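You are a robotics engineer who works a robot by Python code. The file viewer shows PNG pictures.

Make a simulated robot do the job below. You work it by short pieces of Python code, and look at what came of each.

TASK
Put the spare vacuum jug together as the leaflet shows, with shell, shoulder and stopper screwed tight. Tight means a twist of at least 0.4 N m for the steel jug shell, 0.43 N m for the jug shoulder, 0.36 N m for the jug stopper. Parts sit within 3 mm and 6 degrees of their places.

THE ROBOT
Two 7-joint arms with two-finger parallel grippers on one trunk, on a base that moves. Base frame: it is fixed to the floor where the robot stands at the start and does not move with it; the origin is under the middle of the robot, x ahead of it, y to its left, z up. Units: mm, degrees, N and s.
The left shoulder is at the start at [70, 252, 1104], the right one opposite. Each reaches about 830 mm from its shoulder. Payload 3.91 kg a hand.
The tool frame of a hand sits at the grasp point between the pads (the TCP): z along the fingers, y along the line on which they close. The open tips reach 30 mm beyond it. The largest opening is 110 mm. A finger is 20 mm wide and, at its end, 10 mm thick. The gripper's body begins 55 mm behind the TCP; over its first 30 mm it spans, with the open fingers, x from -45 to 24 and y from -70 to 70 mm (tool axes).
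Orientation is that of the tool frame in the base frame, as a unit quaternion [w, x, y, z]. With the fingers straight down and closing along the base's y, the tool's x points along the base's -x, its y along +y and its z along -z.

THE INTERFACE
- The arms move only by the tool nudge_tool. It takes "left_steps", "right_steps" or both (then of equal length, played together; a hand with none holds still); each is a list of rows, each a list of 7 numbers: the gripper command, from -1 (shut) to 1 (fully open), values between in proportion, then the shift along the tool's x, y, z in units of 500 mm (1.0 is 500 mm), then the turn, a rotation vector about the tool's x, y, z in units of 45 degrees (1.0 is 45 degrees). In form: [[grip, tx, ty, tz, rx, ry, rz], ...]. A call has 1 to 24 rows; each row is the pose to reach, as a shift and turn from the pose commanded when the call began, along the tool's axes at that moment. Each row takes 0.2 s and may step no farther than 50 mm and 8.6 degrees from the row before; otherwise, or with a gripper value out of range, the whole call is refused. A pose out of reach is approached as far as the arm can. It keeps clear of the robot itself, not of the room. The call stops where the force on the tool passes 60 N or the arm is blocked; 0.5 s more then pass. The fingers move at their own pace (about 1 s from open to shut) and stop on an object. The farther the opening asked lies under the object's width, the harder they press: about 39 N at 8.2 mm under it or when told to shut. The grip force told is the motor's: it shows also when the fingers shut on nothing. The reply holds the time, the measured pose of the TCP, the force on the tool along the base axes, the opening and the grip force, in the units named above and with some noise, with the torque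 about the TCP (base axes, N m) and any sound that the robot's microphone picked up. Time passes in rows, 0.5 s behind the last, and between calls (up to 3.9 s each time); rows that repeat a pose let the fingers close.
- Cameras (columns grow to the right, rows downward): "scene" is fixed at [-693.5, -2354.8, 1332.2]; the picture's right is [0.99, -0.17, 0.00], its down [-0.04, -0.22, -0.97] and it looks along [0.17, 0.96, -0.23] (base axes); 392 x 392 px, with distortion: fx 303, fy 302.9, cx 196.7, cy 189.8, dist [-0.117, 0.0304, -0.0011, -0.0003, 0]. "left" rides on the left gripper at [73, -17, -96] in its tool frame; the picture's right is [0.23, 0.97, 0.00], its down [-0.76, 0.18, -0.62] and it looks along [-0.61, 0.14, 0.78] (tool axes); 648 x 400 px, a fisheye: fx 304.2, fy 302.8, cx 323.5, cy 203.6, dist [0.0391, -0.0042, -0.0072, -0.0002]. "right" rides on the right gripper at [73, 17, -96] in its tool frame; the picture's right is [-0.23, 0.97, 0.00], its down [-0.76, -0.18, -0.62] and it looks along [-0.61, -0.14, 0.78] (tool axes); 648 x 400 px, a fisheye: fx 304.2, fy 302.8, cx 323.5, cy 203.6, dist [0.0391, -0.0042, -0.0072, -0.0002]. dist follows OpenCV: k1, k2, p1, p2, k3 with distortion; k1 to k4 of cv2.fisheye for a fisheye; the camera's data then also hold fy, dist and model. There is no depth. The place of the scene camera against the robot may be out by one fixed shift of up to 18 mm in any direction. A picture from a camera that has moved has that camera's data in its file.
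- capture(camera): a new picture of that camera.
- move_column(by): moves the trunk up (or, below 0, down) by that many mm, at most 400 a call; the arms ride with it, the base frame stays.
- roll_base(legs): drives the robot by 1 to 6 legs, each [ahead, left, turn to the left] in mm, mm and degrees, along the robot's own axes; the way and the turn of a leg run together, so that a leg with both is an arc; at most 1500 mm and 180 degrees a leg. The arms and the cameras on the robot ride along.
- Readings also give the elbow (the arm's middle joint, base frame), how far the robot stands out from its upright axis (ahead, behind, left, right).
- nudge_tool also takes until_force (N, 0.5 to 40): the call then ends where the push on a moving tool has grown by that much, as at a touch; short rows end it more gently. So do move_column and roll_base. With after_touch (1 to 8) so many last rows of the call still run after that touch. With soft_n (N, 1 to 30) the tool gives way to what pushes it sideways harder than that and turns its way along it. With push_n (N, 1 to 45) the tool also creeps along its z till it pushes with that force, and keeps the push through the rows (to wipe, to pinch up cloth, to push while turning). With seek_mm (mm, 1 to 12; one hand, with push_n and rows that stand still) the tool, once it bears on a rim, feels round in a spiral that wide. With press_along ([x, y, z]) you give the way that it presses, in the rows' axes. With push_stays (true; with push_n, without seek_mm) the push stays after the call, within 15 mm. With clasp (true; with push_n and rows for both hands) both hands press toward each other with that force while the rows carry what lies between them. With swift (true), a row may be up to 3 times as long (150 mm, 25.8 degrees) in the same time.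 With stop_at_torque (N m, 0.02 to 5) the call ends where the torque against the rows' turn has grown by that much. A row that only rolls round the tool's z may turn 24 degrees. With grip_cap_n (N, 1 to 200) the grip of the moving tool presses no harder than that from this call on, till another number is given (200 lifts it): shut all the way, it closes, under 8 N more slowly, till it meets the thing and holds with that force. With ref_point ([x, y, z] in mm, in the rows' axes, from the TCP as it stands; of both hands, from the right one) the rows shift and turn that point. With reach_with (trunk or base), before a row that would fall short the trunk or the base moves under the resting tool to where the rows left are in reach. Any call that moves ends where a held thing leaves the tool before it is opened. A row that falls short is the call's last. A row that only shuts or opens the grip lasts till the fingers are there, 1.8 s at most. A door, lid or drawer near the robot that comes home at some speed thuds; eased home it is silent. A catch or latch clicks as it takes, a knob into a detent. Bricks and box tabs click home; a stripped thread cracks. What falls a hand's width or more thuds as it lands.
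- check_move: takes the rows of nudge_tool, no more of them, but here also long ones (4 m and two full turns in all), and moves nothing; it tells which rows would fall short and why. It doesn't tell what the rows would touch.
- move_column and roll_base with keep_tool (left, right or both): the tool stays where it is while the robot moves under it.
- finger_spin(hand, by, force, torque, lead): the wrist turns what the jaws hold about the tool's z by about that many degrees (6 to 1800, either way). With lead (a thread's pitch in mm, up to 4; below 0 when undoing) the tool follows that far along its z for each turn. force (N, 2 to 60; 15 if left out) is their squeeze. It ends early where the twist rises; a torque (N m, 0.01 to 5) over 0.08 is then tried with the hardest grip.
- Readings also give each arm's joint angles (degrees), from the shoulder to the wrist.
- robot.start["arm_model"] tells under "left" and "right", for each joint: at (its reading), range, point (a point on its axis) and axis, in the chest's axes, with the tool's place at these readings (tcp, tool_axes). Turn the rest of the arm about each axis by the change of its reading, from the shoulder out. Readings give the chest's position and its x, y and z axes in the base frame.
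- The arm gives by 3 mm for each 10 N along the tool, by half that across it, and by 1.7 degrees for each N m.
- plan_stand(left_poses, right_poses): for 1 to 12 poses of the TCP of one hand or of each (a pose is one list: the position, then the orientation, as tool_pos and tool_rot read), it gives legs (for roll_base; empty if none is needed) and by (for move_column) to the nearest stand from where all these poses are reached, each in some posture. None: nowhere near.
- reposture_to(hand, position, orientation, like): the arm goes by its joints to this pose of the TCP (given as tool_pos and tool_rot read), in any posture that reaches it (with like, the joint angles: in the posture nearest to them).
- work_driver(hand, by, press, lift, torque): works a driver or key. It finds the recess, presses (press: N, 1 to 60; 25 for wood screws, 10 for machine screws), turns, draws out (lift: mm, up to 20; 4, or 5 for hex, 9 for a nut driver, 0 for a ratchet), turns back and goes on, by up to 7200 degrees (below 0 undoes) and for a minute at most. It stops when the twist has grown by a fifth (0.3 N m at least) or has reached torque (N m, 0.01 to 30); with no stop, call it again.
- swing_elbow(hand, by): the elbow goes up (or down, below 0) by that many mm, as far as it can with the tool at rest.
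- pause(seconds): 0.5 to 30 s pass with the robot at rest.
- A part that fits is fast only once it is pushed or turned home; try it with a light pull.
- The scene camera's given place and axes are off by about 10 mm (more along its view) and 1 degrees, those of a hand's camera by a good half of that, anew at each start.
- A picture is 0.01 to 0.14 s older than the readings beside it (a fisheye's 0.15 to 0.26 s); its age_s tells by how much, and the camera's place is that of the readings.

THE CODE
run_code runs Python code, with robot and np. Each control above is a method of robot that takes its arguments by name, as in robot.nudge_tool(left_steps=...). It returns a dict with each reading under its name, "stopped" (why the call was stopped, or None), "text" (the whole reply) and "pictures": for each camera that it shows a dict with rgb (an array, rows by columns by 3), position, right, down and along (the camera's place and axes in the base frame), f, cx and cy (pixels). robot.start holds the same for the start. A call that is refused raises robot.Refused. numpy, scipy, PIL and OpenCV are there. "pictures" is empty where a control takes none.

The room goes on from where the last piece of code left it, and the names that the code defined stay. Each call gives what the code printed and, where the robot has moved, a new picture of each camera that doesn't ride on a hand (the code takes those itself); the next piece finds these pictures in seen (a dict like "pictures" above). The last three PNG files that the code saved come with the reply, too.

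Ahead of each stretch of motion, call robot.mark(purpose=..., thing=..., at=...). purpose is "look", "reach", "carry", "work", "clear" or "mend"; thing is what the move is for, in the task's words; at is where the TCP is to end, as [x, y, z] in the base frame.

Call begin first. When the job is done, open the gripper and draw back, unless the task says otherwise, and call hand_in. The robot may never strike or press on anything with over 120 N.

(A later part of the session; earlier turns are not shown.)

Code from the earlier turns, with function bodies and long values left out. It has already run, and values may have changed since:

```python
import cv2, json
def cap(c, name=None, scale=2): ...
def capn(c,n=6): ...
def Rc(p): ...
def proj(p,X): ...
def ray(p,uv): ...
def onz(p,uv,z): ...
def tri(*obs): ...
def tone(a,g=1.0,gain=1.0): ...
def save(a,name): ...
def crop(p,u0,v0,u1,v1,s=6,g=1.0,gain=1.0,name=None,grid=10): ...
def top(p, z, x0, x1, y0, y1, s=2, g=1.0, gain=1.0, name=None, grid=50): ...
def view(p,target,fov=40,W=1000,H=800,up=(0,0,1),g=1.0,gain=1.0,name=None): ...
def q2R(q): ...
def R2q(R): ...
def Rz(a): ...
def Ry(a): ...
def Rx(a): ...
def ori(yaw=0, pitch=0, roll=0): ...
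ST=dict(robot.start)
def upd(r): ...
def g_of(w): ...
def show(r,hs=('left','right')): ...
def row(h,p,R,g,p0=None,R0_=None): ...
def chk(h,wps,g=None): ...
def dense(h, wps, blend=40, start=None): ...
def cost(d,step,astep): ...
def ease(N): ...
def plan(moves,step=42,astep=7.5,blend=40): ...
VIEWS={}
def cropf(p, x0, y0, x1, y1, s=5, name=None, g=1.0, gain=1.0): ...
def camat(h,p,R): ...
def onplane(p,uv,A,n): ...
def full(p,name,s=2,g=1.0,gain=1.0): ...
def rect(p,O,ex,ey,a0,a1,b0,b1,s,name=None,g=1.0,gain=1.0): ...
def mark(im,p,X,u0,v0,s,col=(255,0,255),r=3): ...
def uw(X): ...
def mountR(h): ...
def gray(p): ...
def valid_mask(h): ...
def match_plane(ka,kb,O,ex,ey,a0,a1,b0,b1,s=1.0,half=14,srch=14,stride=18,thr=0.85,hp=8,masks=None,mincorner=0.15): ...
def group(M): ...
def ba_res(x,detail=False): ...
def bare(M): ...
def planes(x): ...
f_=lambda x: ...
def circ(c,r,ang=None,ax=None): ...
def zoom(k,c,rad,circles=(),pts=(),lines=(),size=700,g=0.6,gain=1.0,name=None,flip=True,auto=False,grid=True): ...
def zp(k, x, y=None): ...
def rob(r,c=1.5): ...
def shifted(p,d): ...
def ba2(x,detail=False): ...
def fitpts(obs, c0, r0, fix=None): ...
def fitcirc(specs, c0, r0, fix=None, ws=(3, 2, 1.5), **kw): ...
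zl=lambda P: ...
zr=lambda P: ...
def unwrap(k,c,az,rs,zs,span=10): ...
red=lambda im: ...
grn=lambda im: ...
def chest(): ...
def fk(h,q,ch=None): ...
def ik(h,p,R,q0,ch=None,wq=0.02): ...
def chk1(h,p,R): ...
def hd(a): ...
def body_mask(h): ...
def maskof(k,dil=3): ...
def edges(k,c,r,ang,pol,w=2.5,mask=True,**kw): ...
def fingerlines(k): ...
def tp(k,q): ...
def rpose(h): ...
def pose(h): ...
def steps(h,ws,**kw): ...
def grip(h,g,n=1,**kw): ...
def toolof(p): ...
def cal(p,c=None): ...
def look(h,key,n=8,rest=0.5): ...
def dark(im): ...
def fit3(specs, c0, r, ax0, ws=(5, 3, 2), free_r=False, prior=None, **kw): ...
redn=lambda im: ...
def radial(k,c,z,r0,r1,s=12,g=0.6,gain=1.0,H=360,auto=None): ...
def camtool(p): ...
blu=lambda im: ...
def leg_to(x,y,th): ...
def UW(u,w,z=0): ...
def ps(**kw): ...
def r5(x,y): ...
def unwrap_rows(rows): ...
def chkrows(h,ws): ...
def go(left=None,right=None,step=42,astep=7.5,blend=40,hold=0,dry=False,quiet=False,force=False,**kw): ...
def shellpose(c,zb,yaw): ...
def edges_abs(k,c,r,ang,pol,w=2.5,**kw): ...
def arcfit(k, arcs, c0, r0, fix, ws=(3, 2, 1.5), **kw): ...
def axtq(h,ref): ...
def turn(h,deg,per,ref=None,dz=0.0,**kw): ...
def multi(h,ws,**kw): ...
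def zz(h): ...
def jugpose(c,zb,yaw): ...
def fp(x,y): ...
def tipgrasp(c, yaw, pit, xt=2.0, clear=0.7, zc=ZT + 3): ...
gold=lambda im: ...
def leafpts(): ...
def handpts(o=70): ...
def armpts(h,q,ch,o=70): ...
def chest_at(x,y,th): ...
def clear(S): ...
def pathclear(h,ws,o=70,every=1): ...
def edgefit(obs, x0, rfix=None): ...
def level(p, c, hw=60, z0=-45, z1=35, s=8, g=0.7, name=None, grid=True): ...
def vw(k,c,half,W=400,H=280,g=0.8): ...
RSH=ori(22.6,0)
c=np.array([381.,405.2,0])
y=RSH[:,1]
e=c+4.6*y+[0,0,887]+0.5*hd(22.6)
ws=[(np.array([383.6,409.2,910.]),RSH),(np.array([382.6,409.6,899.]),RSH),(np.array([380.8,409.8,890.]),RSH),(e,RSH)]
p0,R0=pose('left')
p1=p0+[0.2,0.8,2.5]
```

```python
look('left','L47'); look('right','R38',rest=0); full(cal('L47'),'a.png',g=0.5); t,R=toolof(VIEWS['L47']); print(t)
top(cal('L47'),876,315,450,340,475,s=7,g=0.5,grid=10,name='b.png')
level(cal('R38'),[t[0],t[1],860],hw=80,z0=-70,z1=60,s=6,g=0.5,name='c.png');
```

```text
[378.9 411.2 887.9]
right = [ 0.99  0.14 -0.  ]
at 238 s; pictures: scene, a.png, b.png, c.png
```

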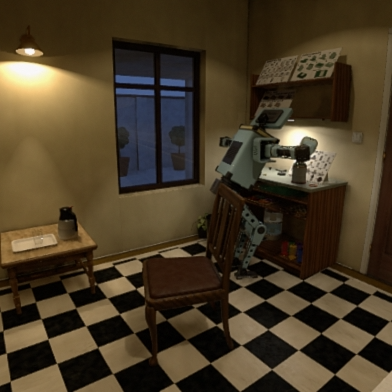

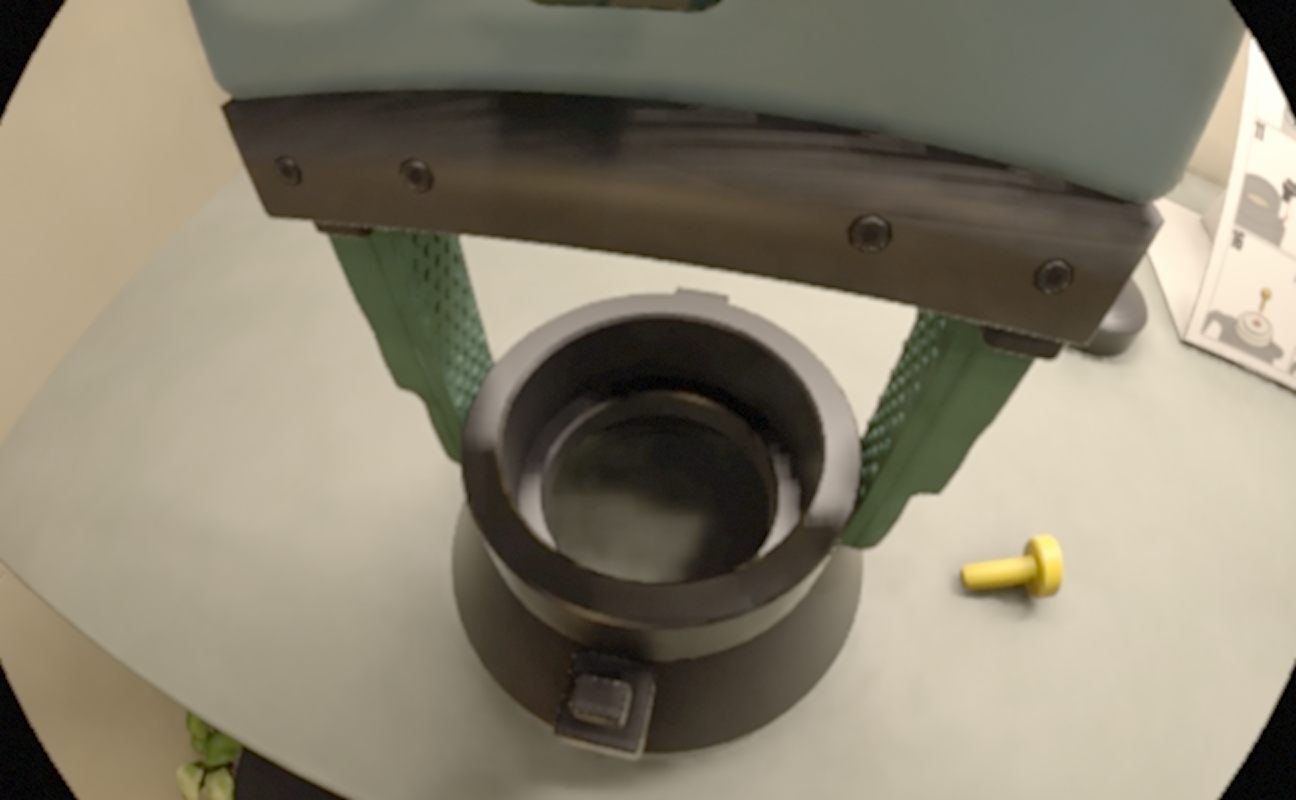

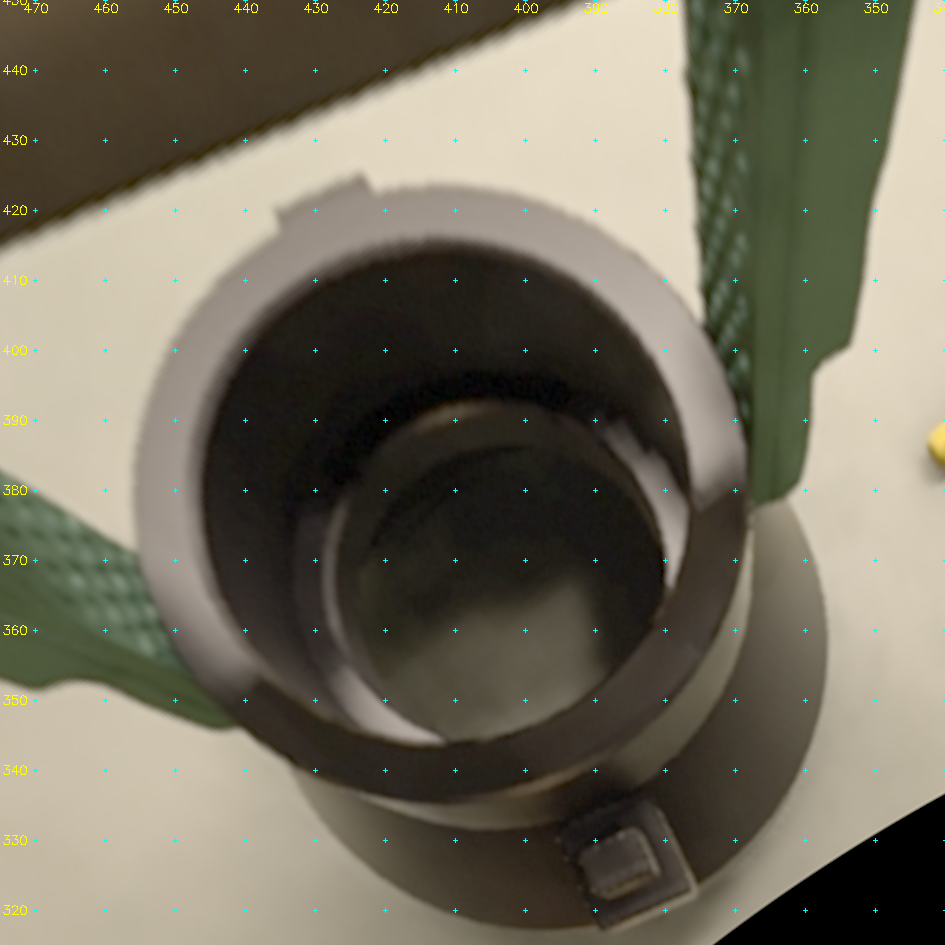

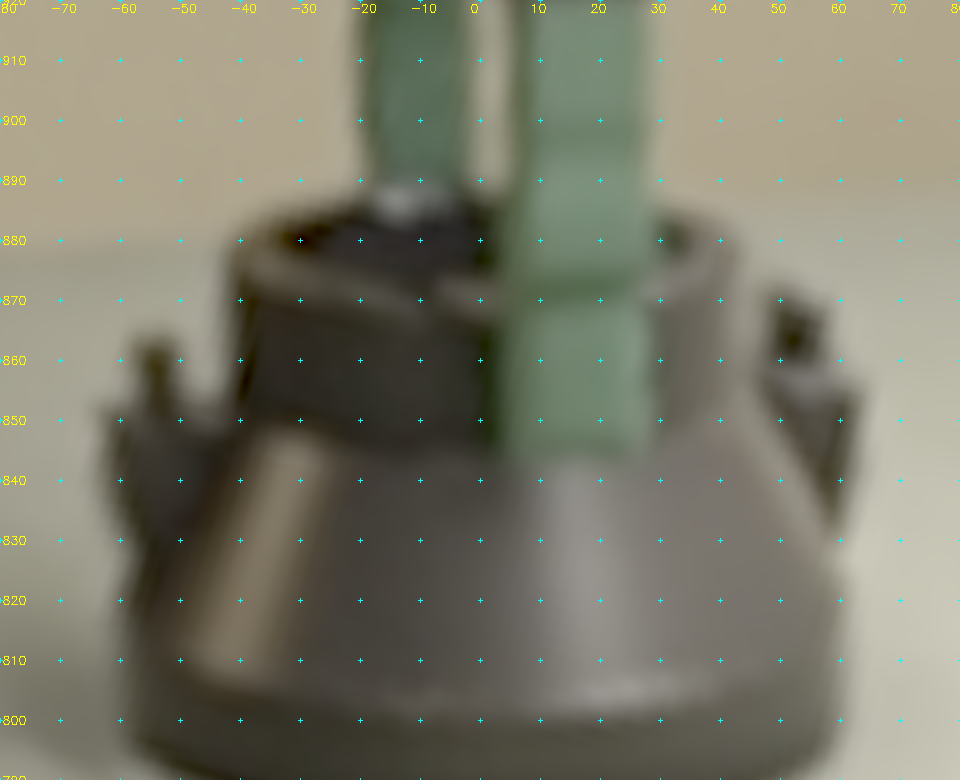

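```python
p0,R0=pose('left'); J=np.array([606.9,-52.0,0]); RS0=ori(76,0); SHIN=np.array([-0.8,0.3,0])
pj=J-RS0@SHIN
ws=[(p0+[6,5,28],RSH,-1),(np.array([500.,370,975]),ori(32,0),-1),(np.array([595.,150,1104]),ori(62,0),-1),(pj+[0,0,1110],RS0,-1),(pj+[0,0,1060],RS0,-1)]
robot.mark(purpose='carry',thing='jug shoulder',at=(pj+[0,0,1047]).tolist())
r=go(left=ws,blend=18)
look('left','L48'); look('right','R39',rest=0); full(cal('L48'),'a.png',g=0.6); level(cal('R39'),J+[0,0,975],hw=80,z0=-55,z1=85,s=7,name='b.png');
```

```text
t 240.0 stopped: stopped in row 9 (left hand): the held thing left the tool; the commanded pose is now the measured one
  left [541.7, 267.2, 1038.8] z [0.003, -0.001, -1.0] yaw 46.1 F [-0.2, -0.2, -0.5] T [-0.03, -0.02, -0.02] open 0.3 gf 29.3 
     q [132.6, 61.7, -82.5, 121.4, 105.7, -103.0, 106.8] elb [374.3, 510.6, 1152.9]
  >> left joints allow a turn about the tool's z of: [280.0, -60.0]
  >> heard: thud
  >> stops so far: 2
  >> stopped in row 9 (left hand): the held thing left the tool; the commanded pose is now the measured one
right = [ 0.9  -0.43  0.  ]
at 241 s; pictures: scene, a.png, b.png
```

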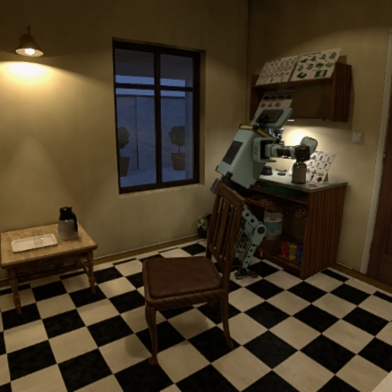

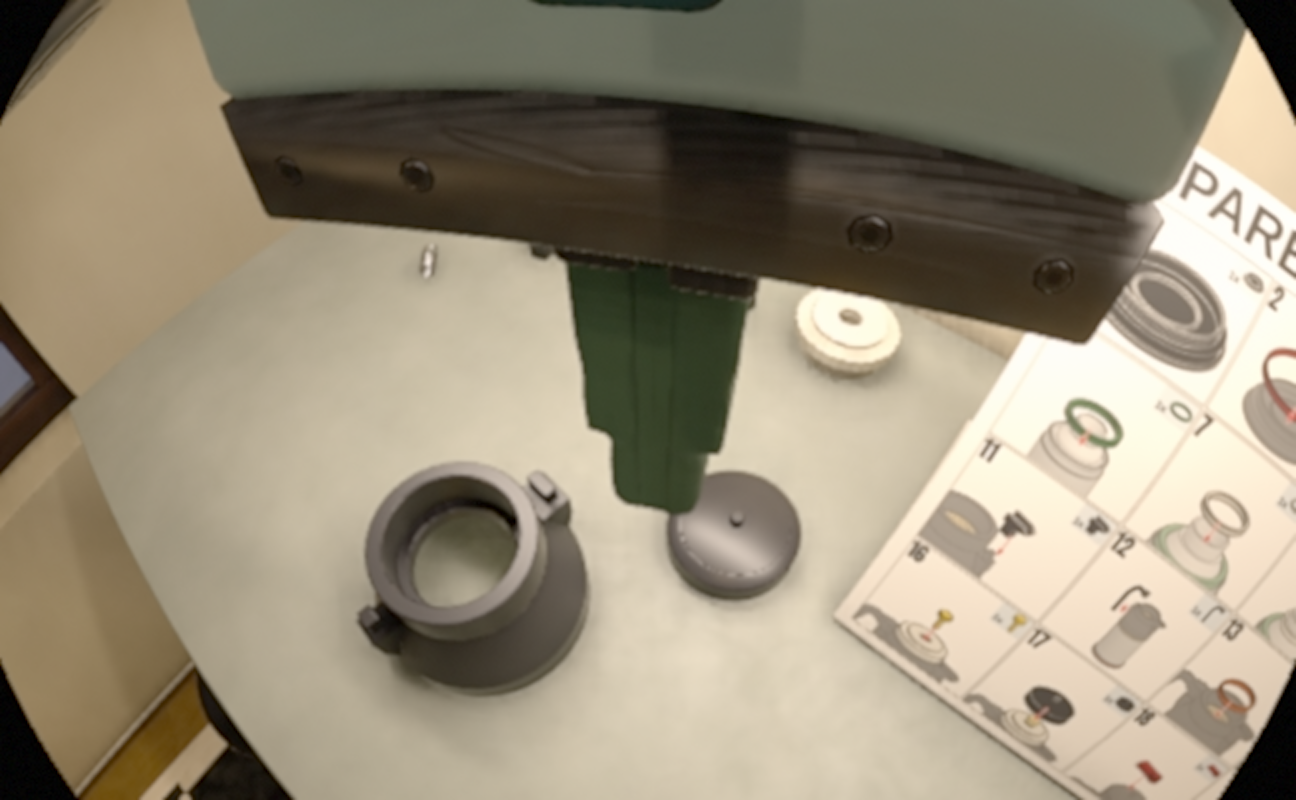

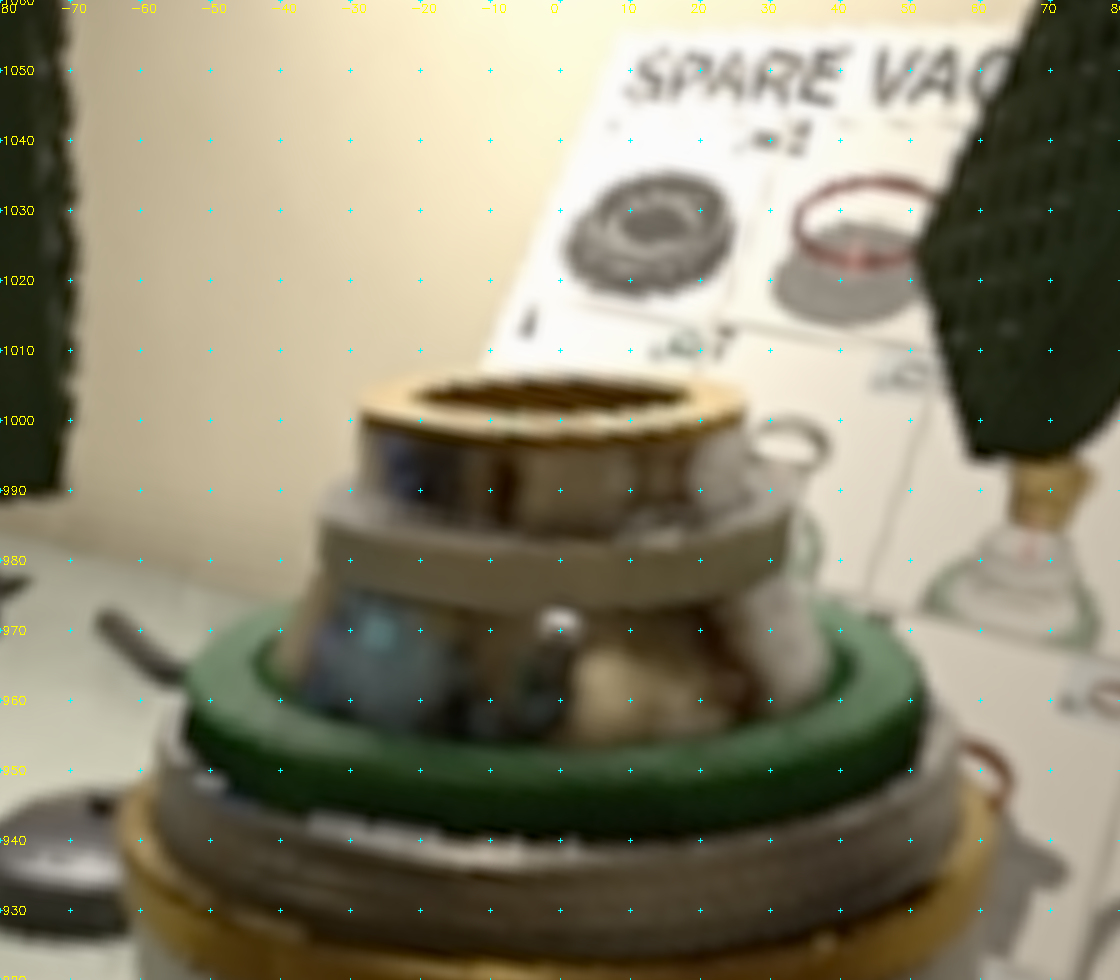

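```python
full(cal('R39'),'a.png',g=0.7)
k='L48'; print(proj(cal(k),np.array([447,300,800.])))
top(cal(k),877,420,560,300,440,s=6,g=0.6,grid=10,name='b.png')
a=vw('R39',[450,350,820],130,W=700,H=450,g=0.6)['rgb']; b=vw('R37',[450,350,820],130,W=700,H=450,g=0.6)['rgb']; save(np.hstack([a,b]),'c.png')
```

```text
[412.84  50.52]
at 241 s; pictures: a.png, b.png, c.png
```

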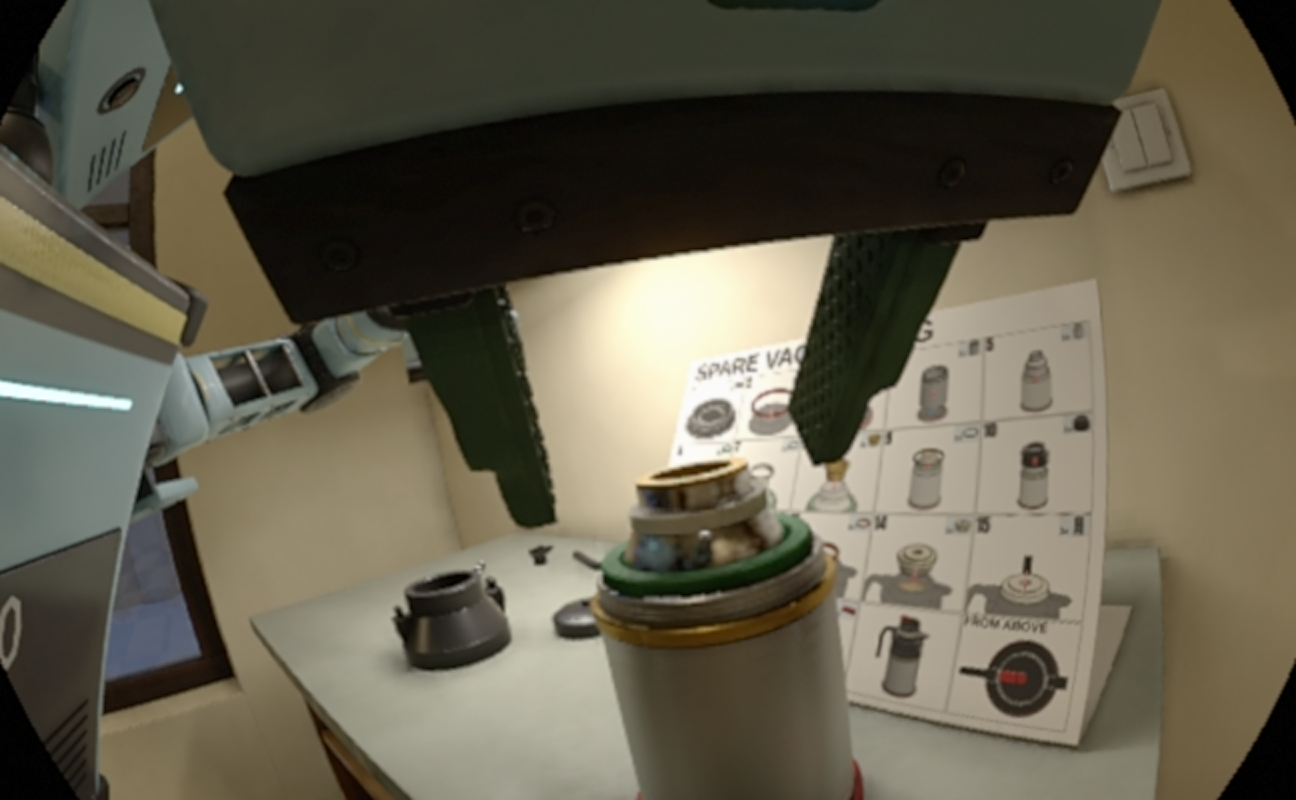

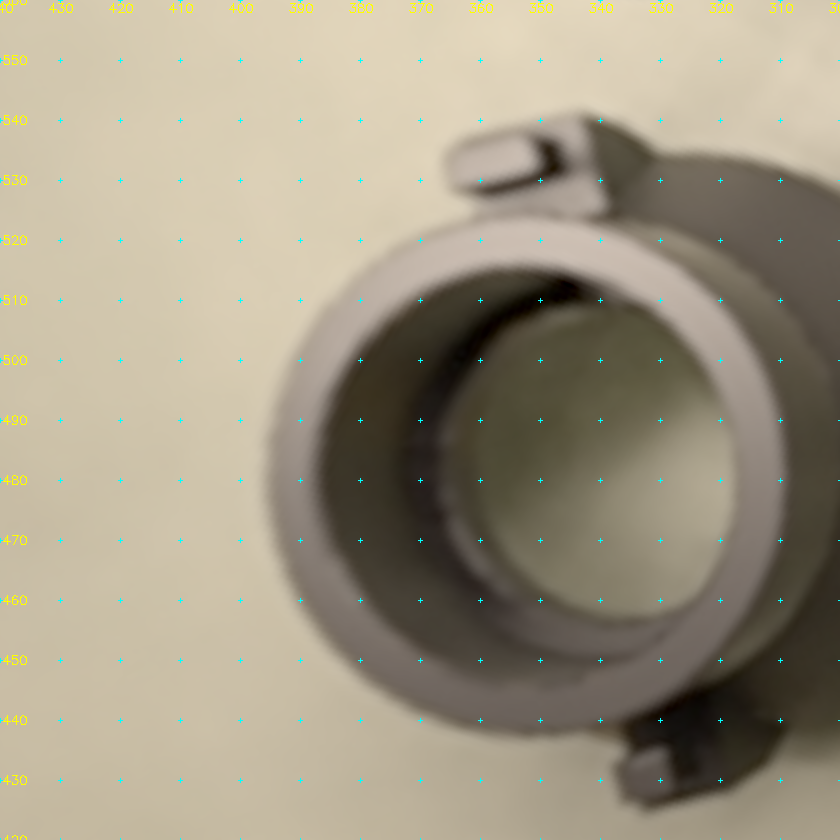

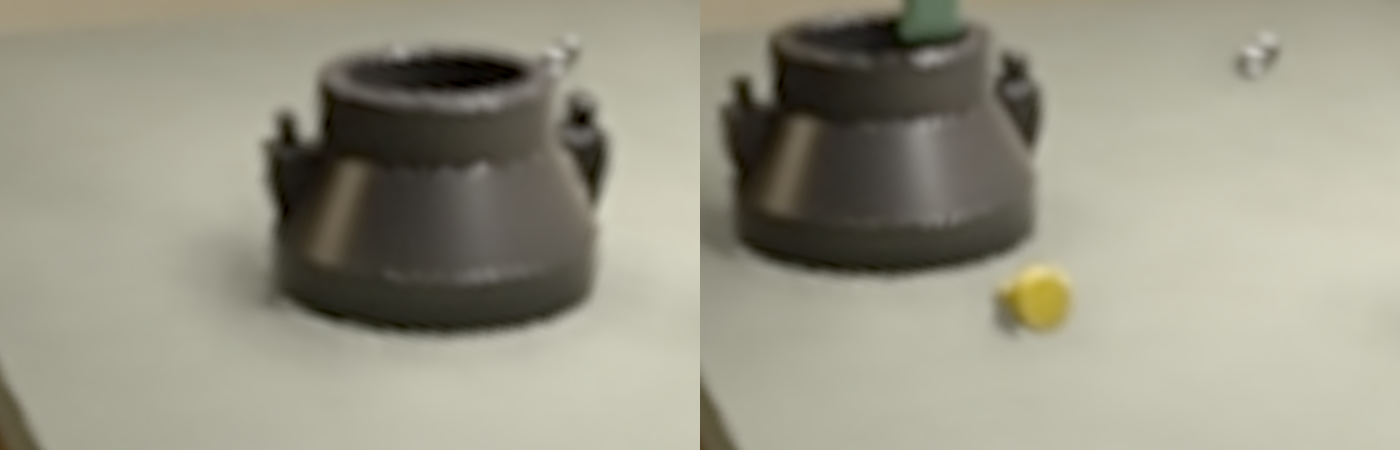

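```python
p=cal('L47'); print('plunger head',onz(p,fp(1043,567),808),'tip',onz(p,fp(965,577),802))
s=look('scene','S5',n=16,rest=0); s0=VIEWS['S4']
a=crop(s,180,130,370,320,s=4,g=0.6,grid=0); b=crop(s0,180,130,370,320,s=4,g=0.6,grid=0); save(np.hstack([a,b]),'a.png')
d=np.abs(cal('R39')['rgb'].astype(float)-cal('R37')['rgb']).sum(2); save(cv2.resize(d*3,None,fx=2,fy=2)[::-1,::-1],'b.png')
```

```text
plunger head [449.3  298.24 808.  ] tip [433.58 322.53 802.  ]
at 241 s; pictures: a.png, b.png
```

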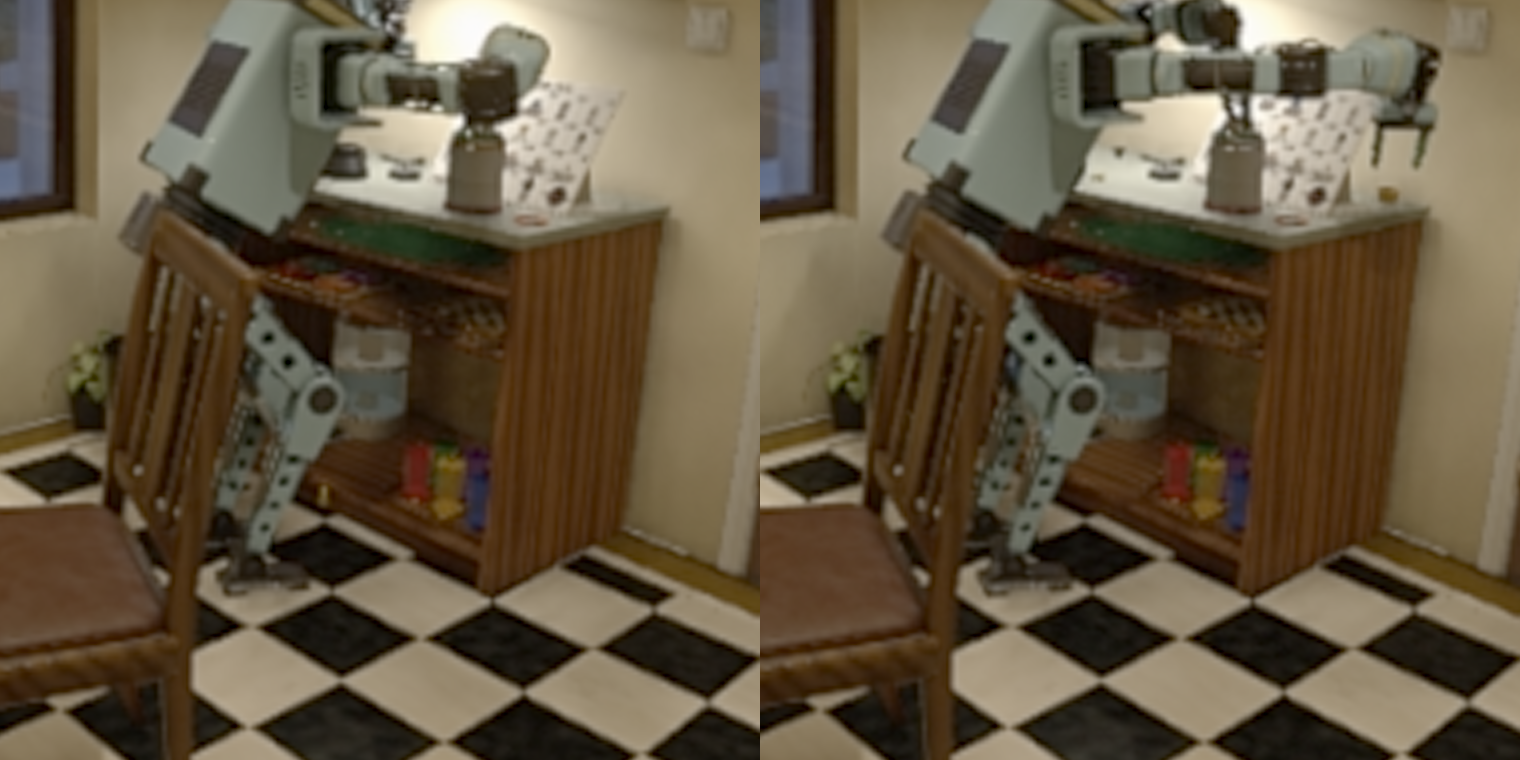

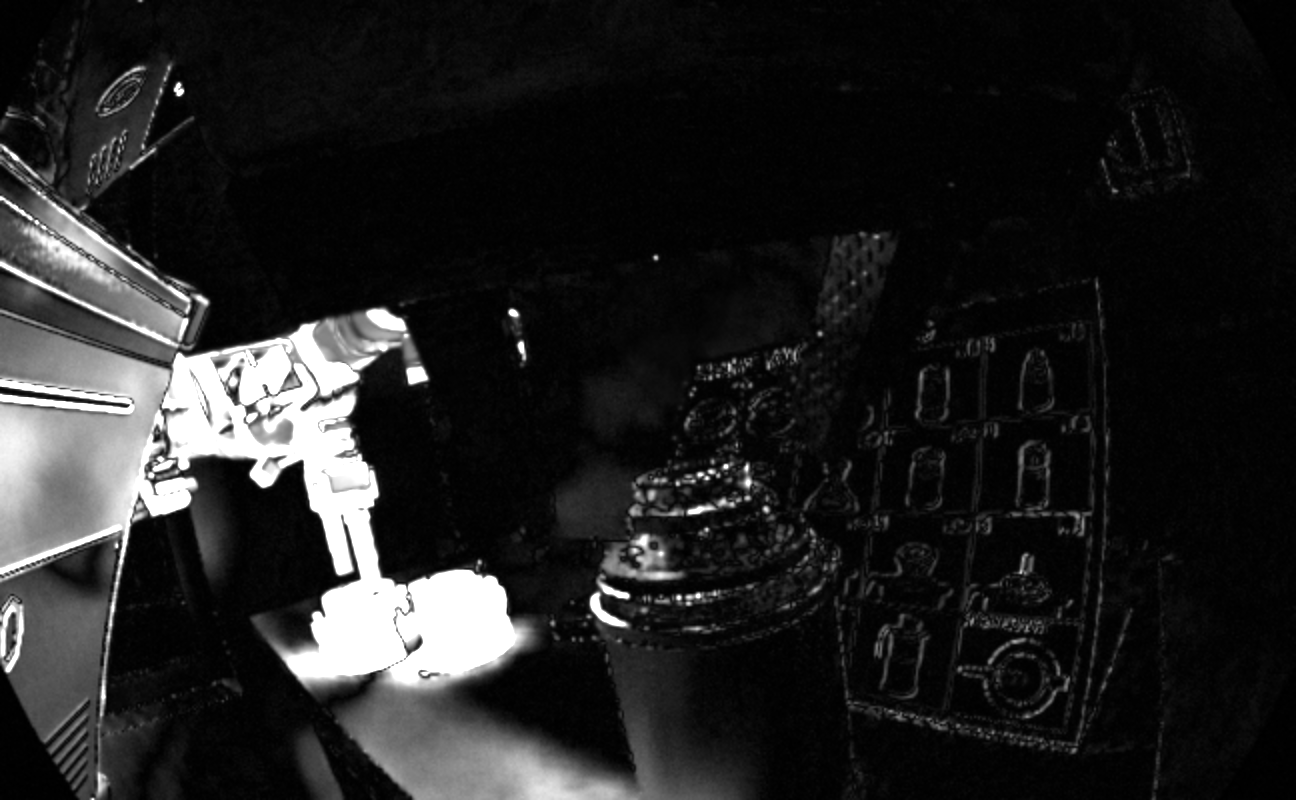

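```python
r=upd(robot.pause(seconds=3)); show(r,())
s=look('scene','S6',n=24,rest=0)
a=crop(s,150,200,370,340,s=6,g=0.6,grid=10); b=crop(VIEWS['S4'],150,200,370,340,s=6,g=0.6,grid=10); save(a,'a.png'); save(b,'b.png')
```

```text
t 243.8 stopped: None
  >> stops so far: 2
at 244 s; pictures: scene, a.png, b.png
```

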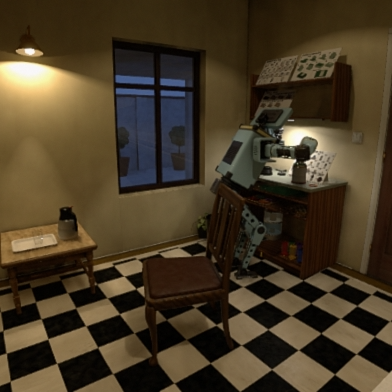

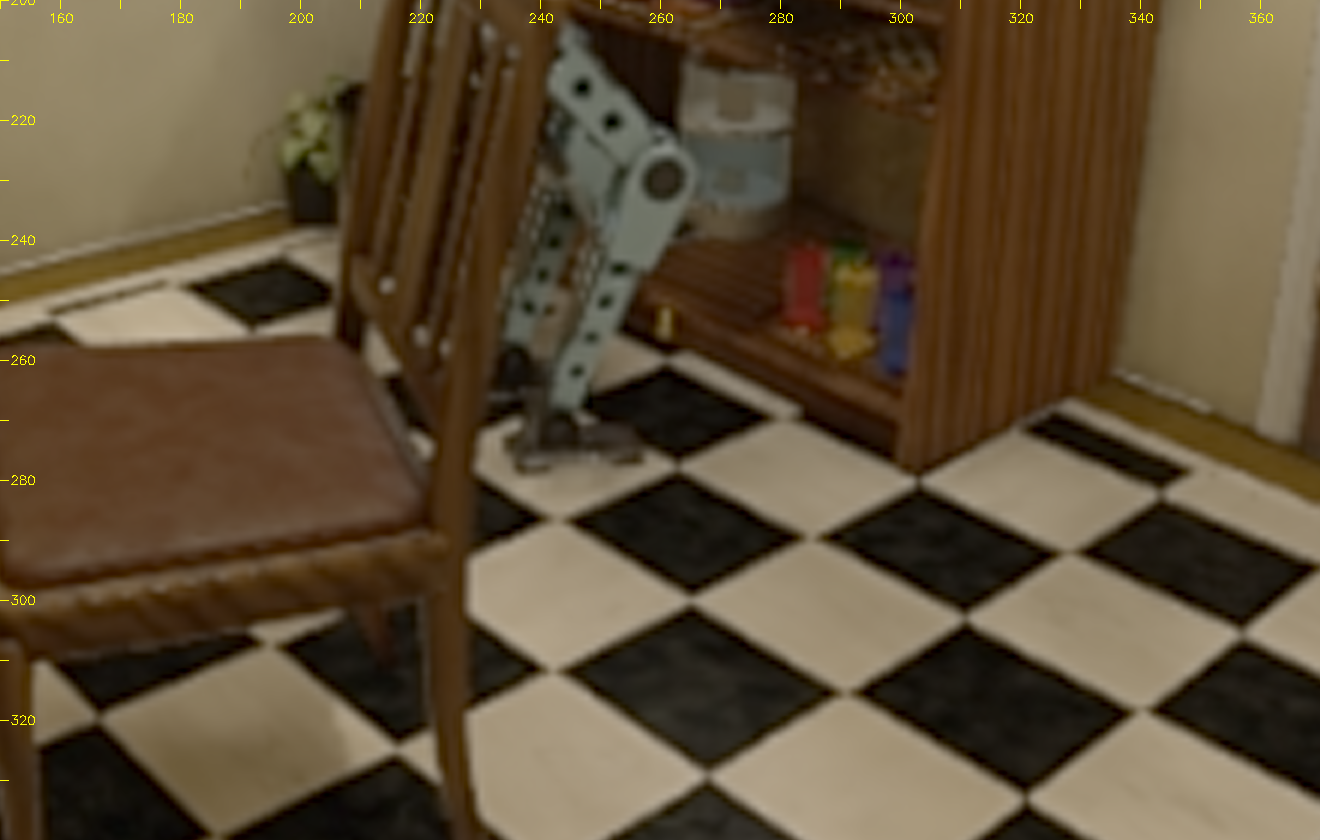

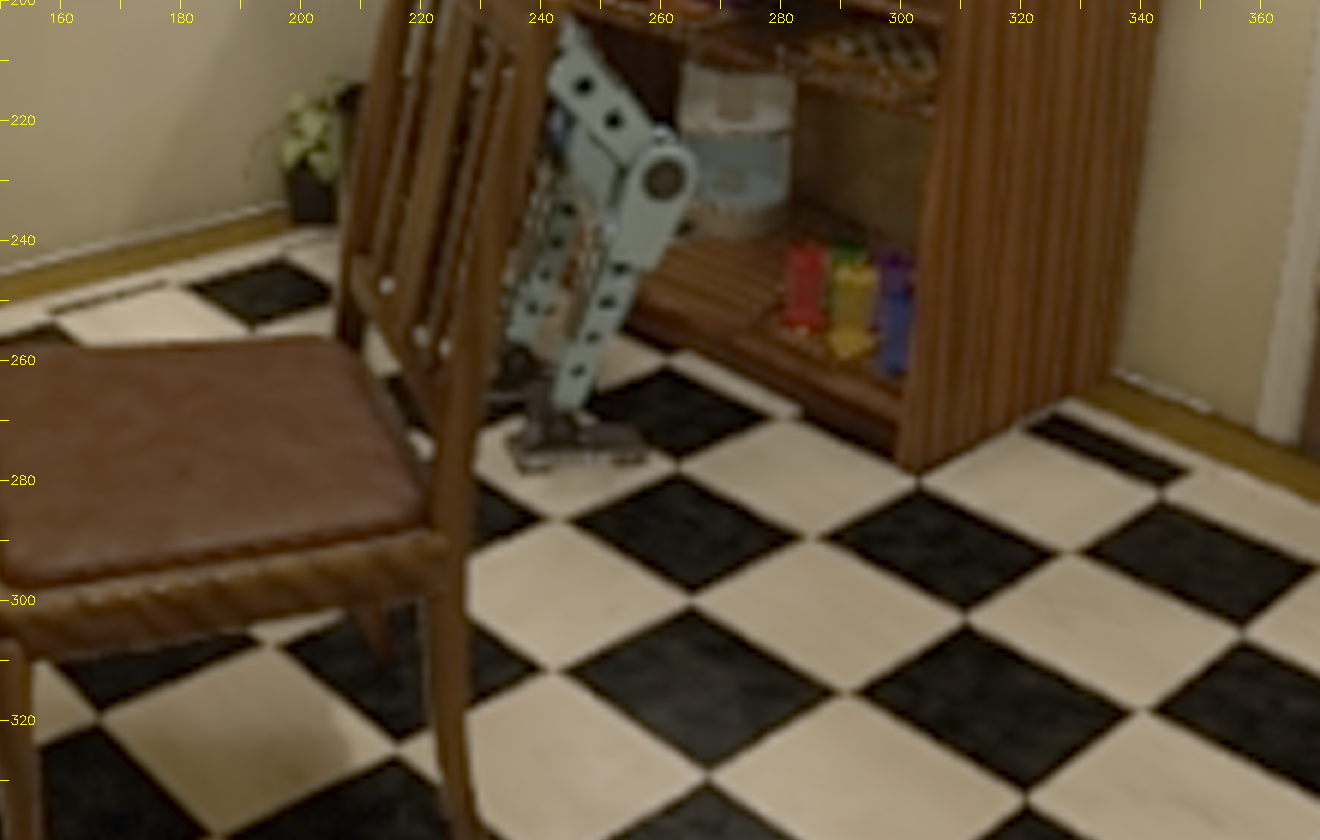

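```python
s=VIEWS['S6']
a=crop(s,240,235,310,285,s=18,g=0.5,grid=5,name='a.png')
for n,uv,z in [('plunger',(260.8,256),0),('plunger',(260.8,256),60),('cab corner',(302,279),0),('plinth',(283,268.5),0),('plinth2',(262,258.5),0),('plinth3',(254,255),0),('rfoot toe',(257,277),0),('rfoot heel',(236,278),0)]:
    X=onz(s,uv,z); print(n,X.round(),uw(X).round())
print(ST['trunk travel left (down, up)'],ST['stands out'],ST['chest position'])
print(robot.start['text'][:1500])
```

```text
plunger [418. 275.   0.] [490. 101.   0.]
plunger [368. 157.  60.] [400.  10.  60.]
cab corner [ 600. -232.    0.] [ 472. -437.    0.]
plinth [522. -18.   0.] [ 479. -210.    0.]
plinth2 [409. 219.   0.] [461.  52.   0.]
plinth3 [359. 311.   0.] [448. 156.   0.]
rfoot toe [ 230. -118.    0.] [ 170. -194.    0.]
rfoot heel [ 44. -99.   0.] [   5. -108.    0.]
[-371.0, 144.0] [470.0, 301.0, 600.0, 639.0] [187.1, -23.8, 1116.3]
time: 0.0
left_tool_pos: [362.0, 475.6, 1050.1]
left_tool_rot: [0.0, 0.001, 1.0, 0.0]
left_ft_force: [-0.3, -1.1, -0.7]
left_wrist_torque: [0.02, -0.02, 0.01]
left_opening: 110.0
left_grip_force: 0.1
left_joint angles: [64.9, 87.3, -8.5, 115.7, 100.2, -115.2, 28.9]
left_elbow: [105.6, 584.7, 1105.5]
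right_tool_pos: [360.6, 63.0, 1046.5]
right_tool_rot: [0.001, 0.0, 1.0, -0.001]
right_ft_force: [-0.9, 0.2, 0.3]
right_wrist_torque: [0.0, -0.02, 0.01]
right_opening: 109.7
right_grip_force: 0.1
right_joint angles: [117.3, -2.2, -64.8, 102.5, 93.4, -115.2, 104.9]
right_elbow: [403.9, -212.6, 1103.2]
trunk travel left (down, up): [-368.0, 146.0]
robot x, y, heading: [-2.2, -4.5, -0.0]
stands out: [462.0, 302.0, 650.0, 314.0]
chest position: [53.1, 0.4, 1113.4]
chest axes: [[0.8705, 0.0, -0.4922], [0.0, 1.0, 0.0], [0.4922, 0.0, 0.8705]]
at 244 s; pictures: a.png
```

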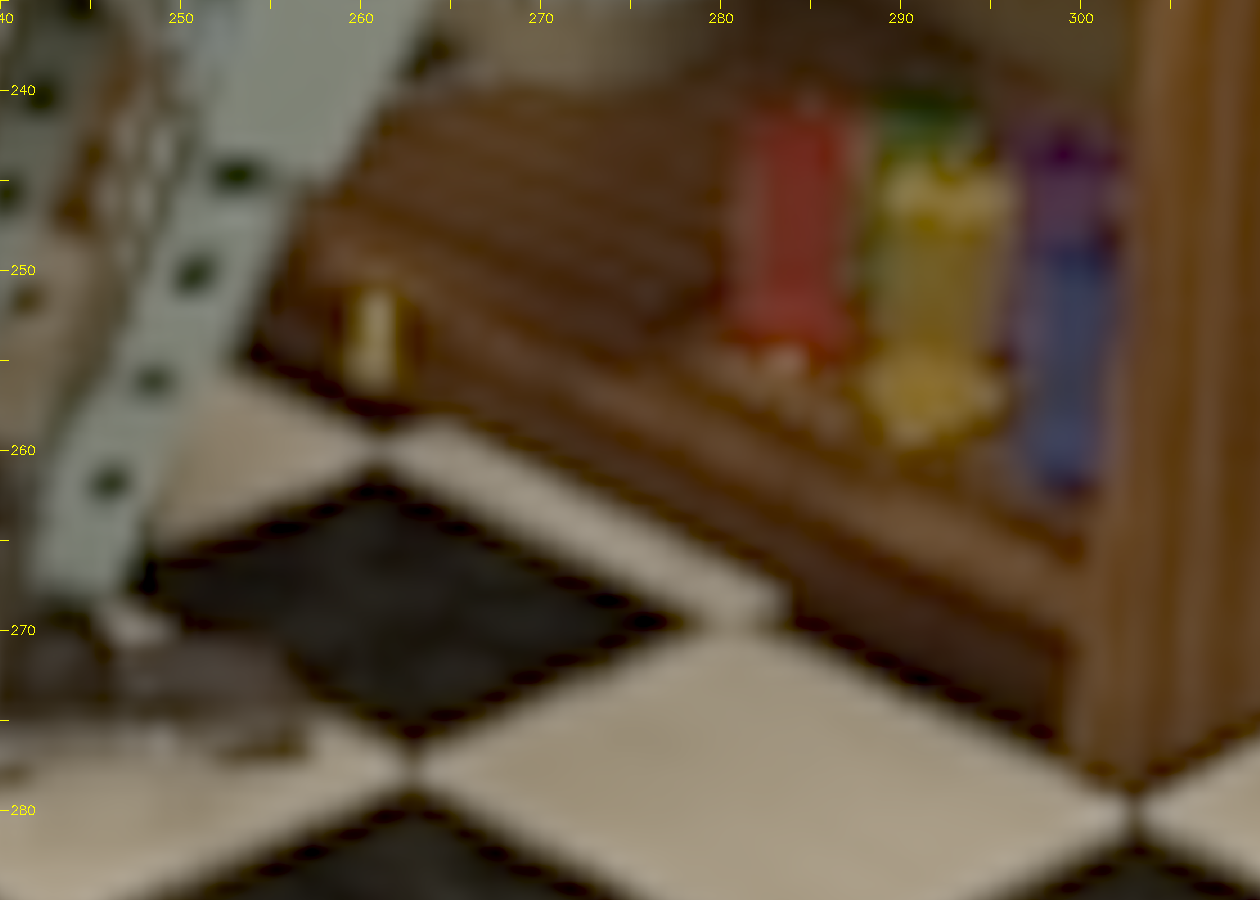

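```python
k='L48'; p=cal(k)
W=onz(p,fp(541,484),866); Q=onz(p,fp(369,619),866); print(W,Q,(W+Q)/2,np.degrees(np.arctan2(*(W-Q)[[1,0]])),np.linalg.norm(W-Q))
for kk,c in (('L44',[381,405.2,877]),('L48',[481,352.3,877])):
    x=fitcirc([(kk,(-80,80),1)],c,43,fix={'z':877})
level(cal('R39'),[481,352.3,850],hw=80,z0=-70,z1=50,s=7,g=0.5,name='a.png');
```

```text
[533.8  365.23 866.  ] [427.31 337.45 866.  ] [480.55 351.34 866.  ] 14.622663411361923 110.05943685760761
circle [380.35 404.85 877.    43.89] res 0.06 n [45]
circle [481.12 351.69 877.    44.13] res 0.11 n [54]
right = [ 1. -0.  0.]
at 244 s; pictures: a.png
```

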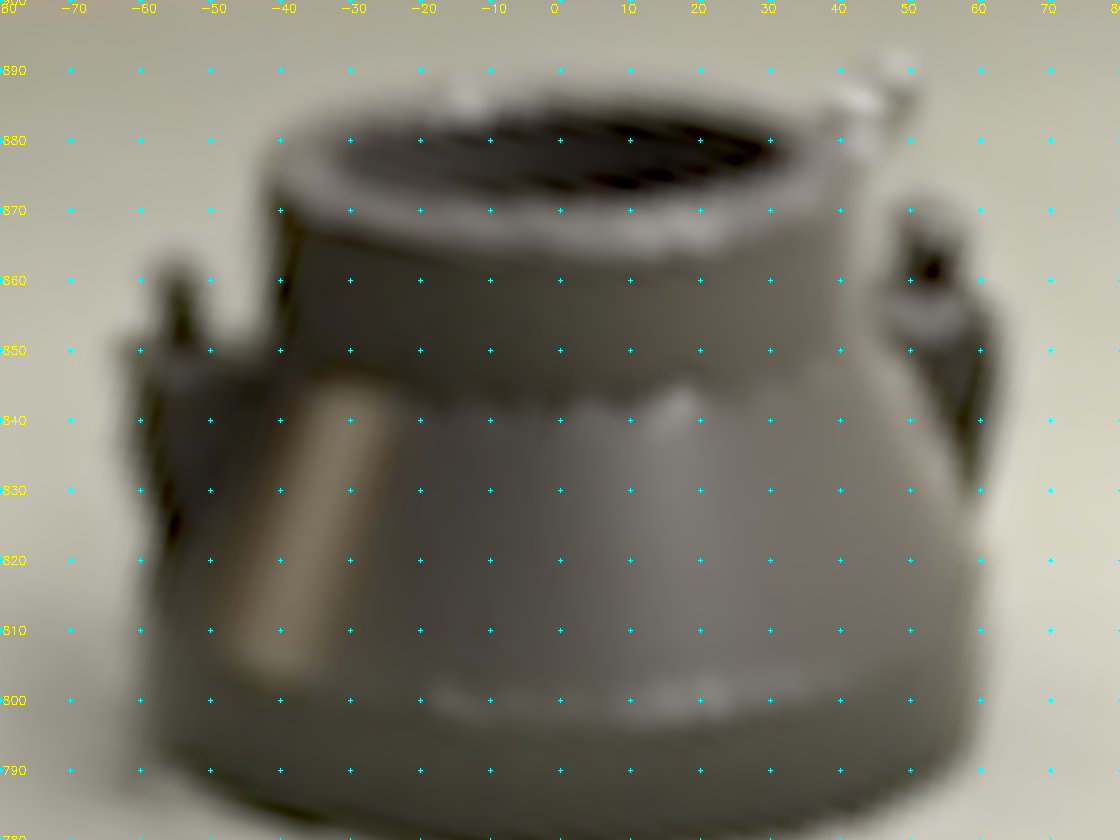

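```python
RSH=ori(14.6,0); gp=np.array([480.9,351.8,894.])
robot.mark(purpose='mend',thing='jug shoulder',at=gp.tolist())
r=go(left=[(gp+[8,-10,55],ori(18,0),g_of(102)),(gp+[0,0,25],RSH,g_of(102)),(gp,RSH,g_of(102))],blend=15,step=30)
look('left','L49'); t,R=toolof(VIEWS['L49']); print(t)
x=fitcirc([('L49',(-70,70),1)],[480.9,351.8,877],43.5,fix={'z':877})
top(cal('L49'),877,415,550,285,420,s=7,g=0.5,grid=10,name='a.png');
```

```text
t 245.8 stopped: None
  left [480.4, 352.5, 892.4] z [0.002, -0.002, -1.0] yaw 14.6 F [-0.5, -0.5, 0.0] T [0.01, 0.02, 0.01] open 101.4 gf 0.0 
     q [113.6, 85.4, -89.1, 133.8, 86.3, -86.7, 62.2] elb [247.6, 557.4, 1102.3]
  >> left joints allow a turn about the tool's z of: [230.0, -110.0]
  >> stops so far: 2
[480.1 352.3 892.5]
circle [479.24 351.59 877.    43.45] res 0.09 n [40]
at 246 s; pictures: scene, a.png
```

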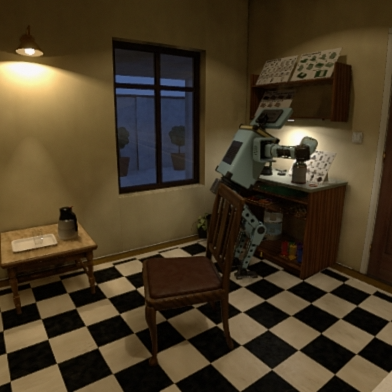

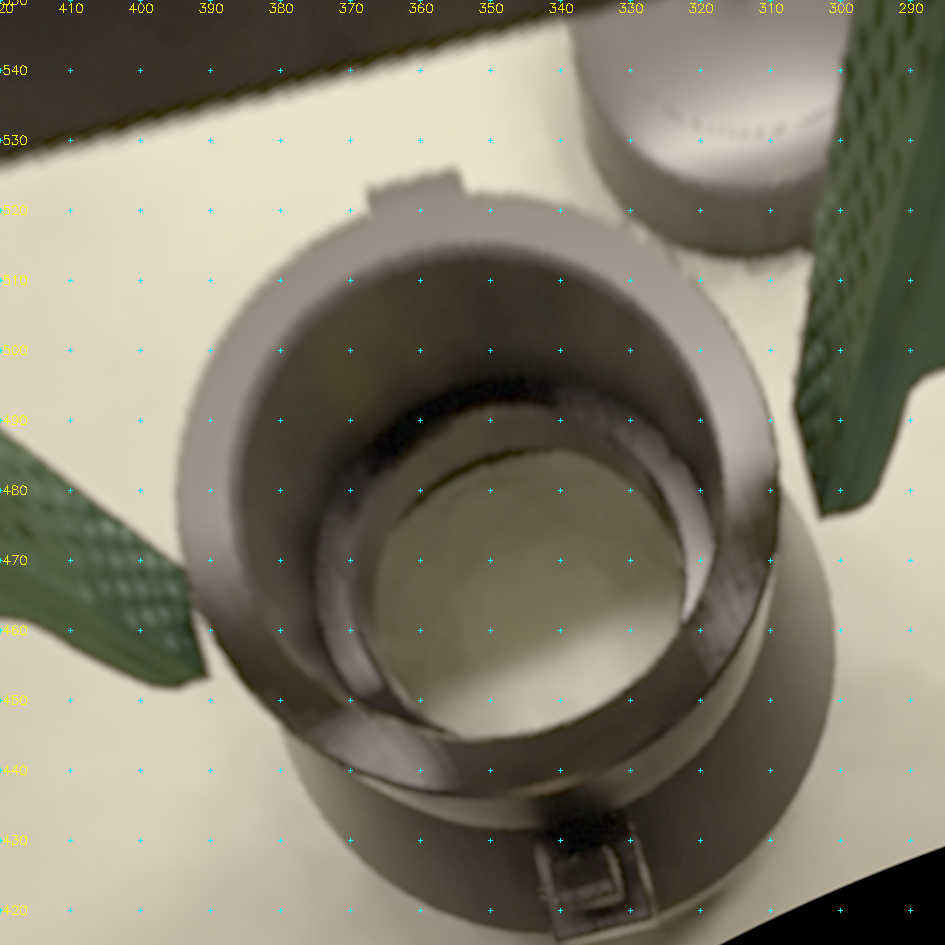

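```python
p0,R0=pose('left'); p1=p0+[-0.7,-0.4,0.5]
r=steps('left',[(p1,RSH,g_of(94))]+[(p1,RSH,-1)]*3)
look('left','L50'); look('right','R40',rest=0); show(ST,('left',))
x=fitcirc([('L50',(-70,70),1)],[479.2,351.6,877],43.5,fix={'z':877})
level(cal('R40'),[480,352,850],hw=80,z0=-70,z1=50,s=7,g=0.5,name='a.png');
```

```text
t 247.7 stopped: None
  left [480.4, 350.8, 891.6] z [-0.002, -0.002, -1.0] yaw 14.7 F [0.5, -1.2, -0.9] T [-0.02, -0.06, -0.03] open 87.0 gf 38.7 
     q [113.5, 85.3, -89.0, 133.9, 86.5, -86.9, 62.4] elb [247.6, 557.4, 1102.3]
  >> left joints allow a turn about the tool's z of: [230.0, -110.0]
  >> stops so far: 2
t 248.2 stopped: None
  left [480.4, 350.8, 891.6] z [-0.002, -0.002, -1.0] yaw 14.7 F [-1.3, -0.8, -0.4] T [-0.03, -0.08, 0.0] open 87.0 gf 38.5 
     q [113.5, 85.3, -89.0, 133.9, 86.5, -86.9, 62.4] elb [247.6, 557.4, 1102.3]
  >> stops so far: 2
circle [479.11 350.41 877.    43.07] res 0.07 n [39]
right = [ 1.  0. -0.]
at 248 s; pictures: scene, a.png
```

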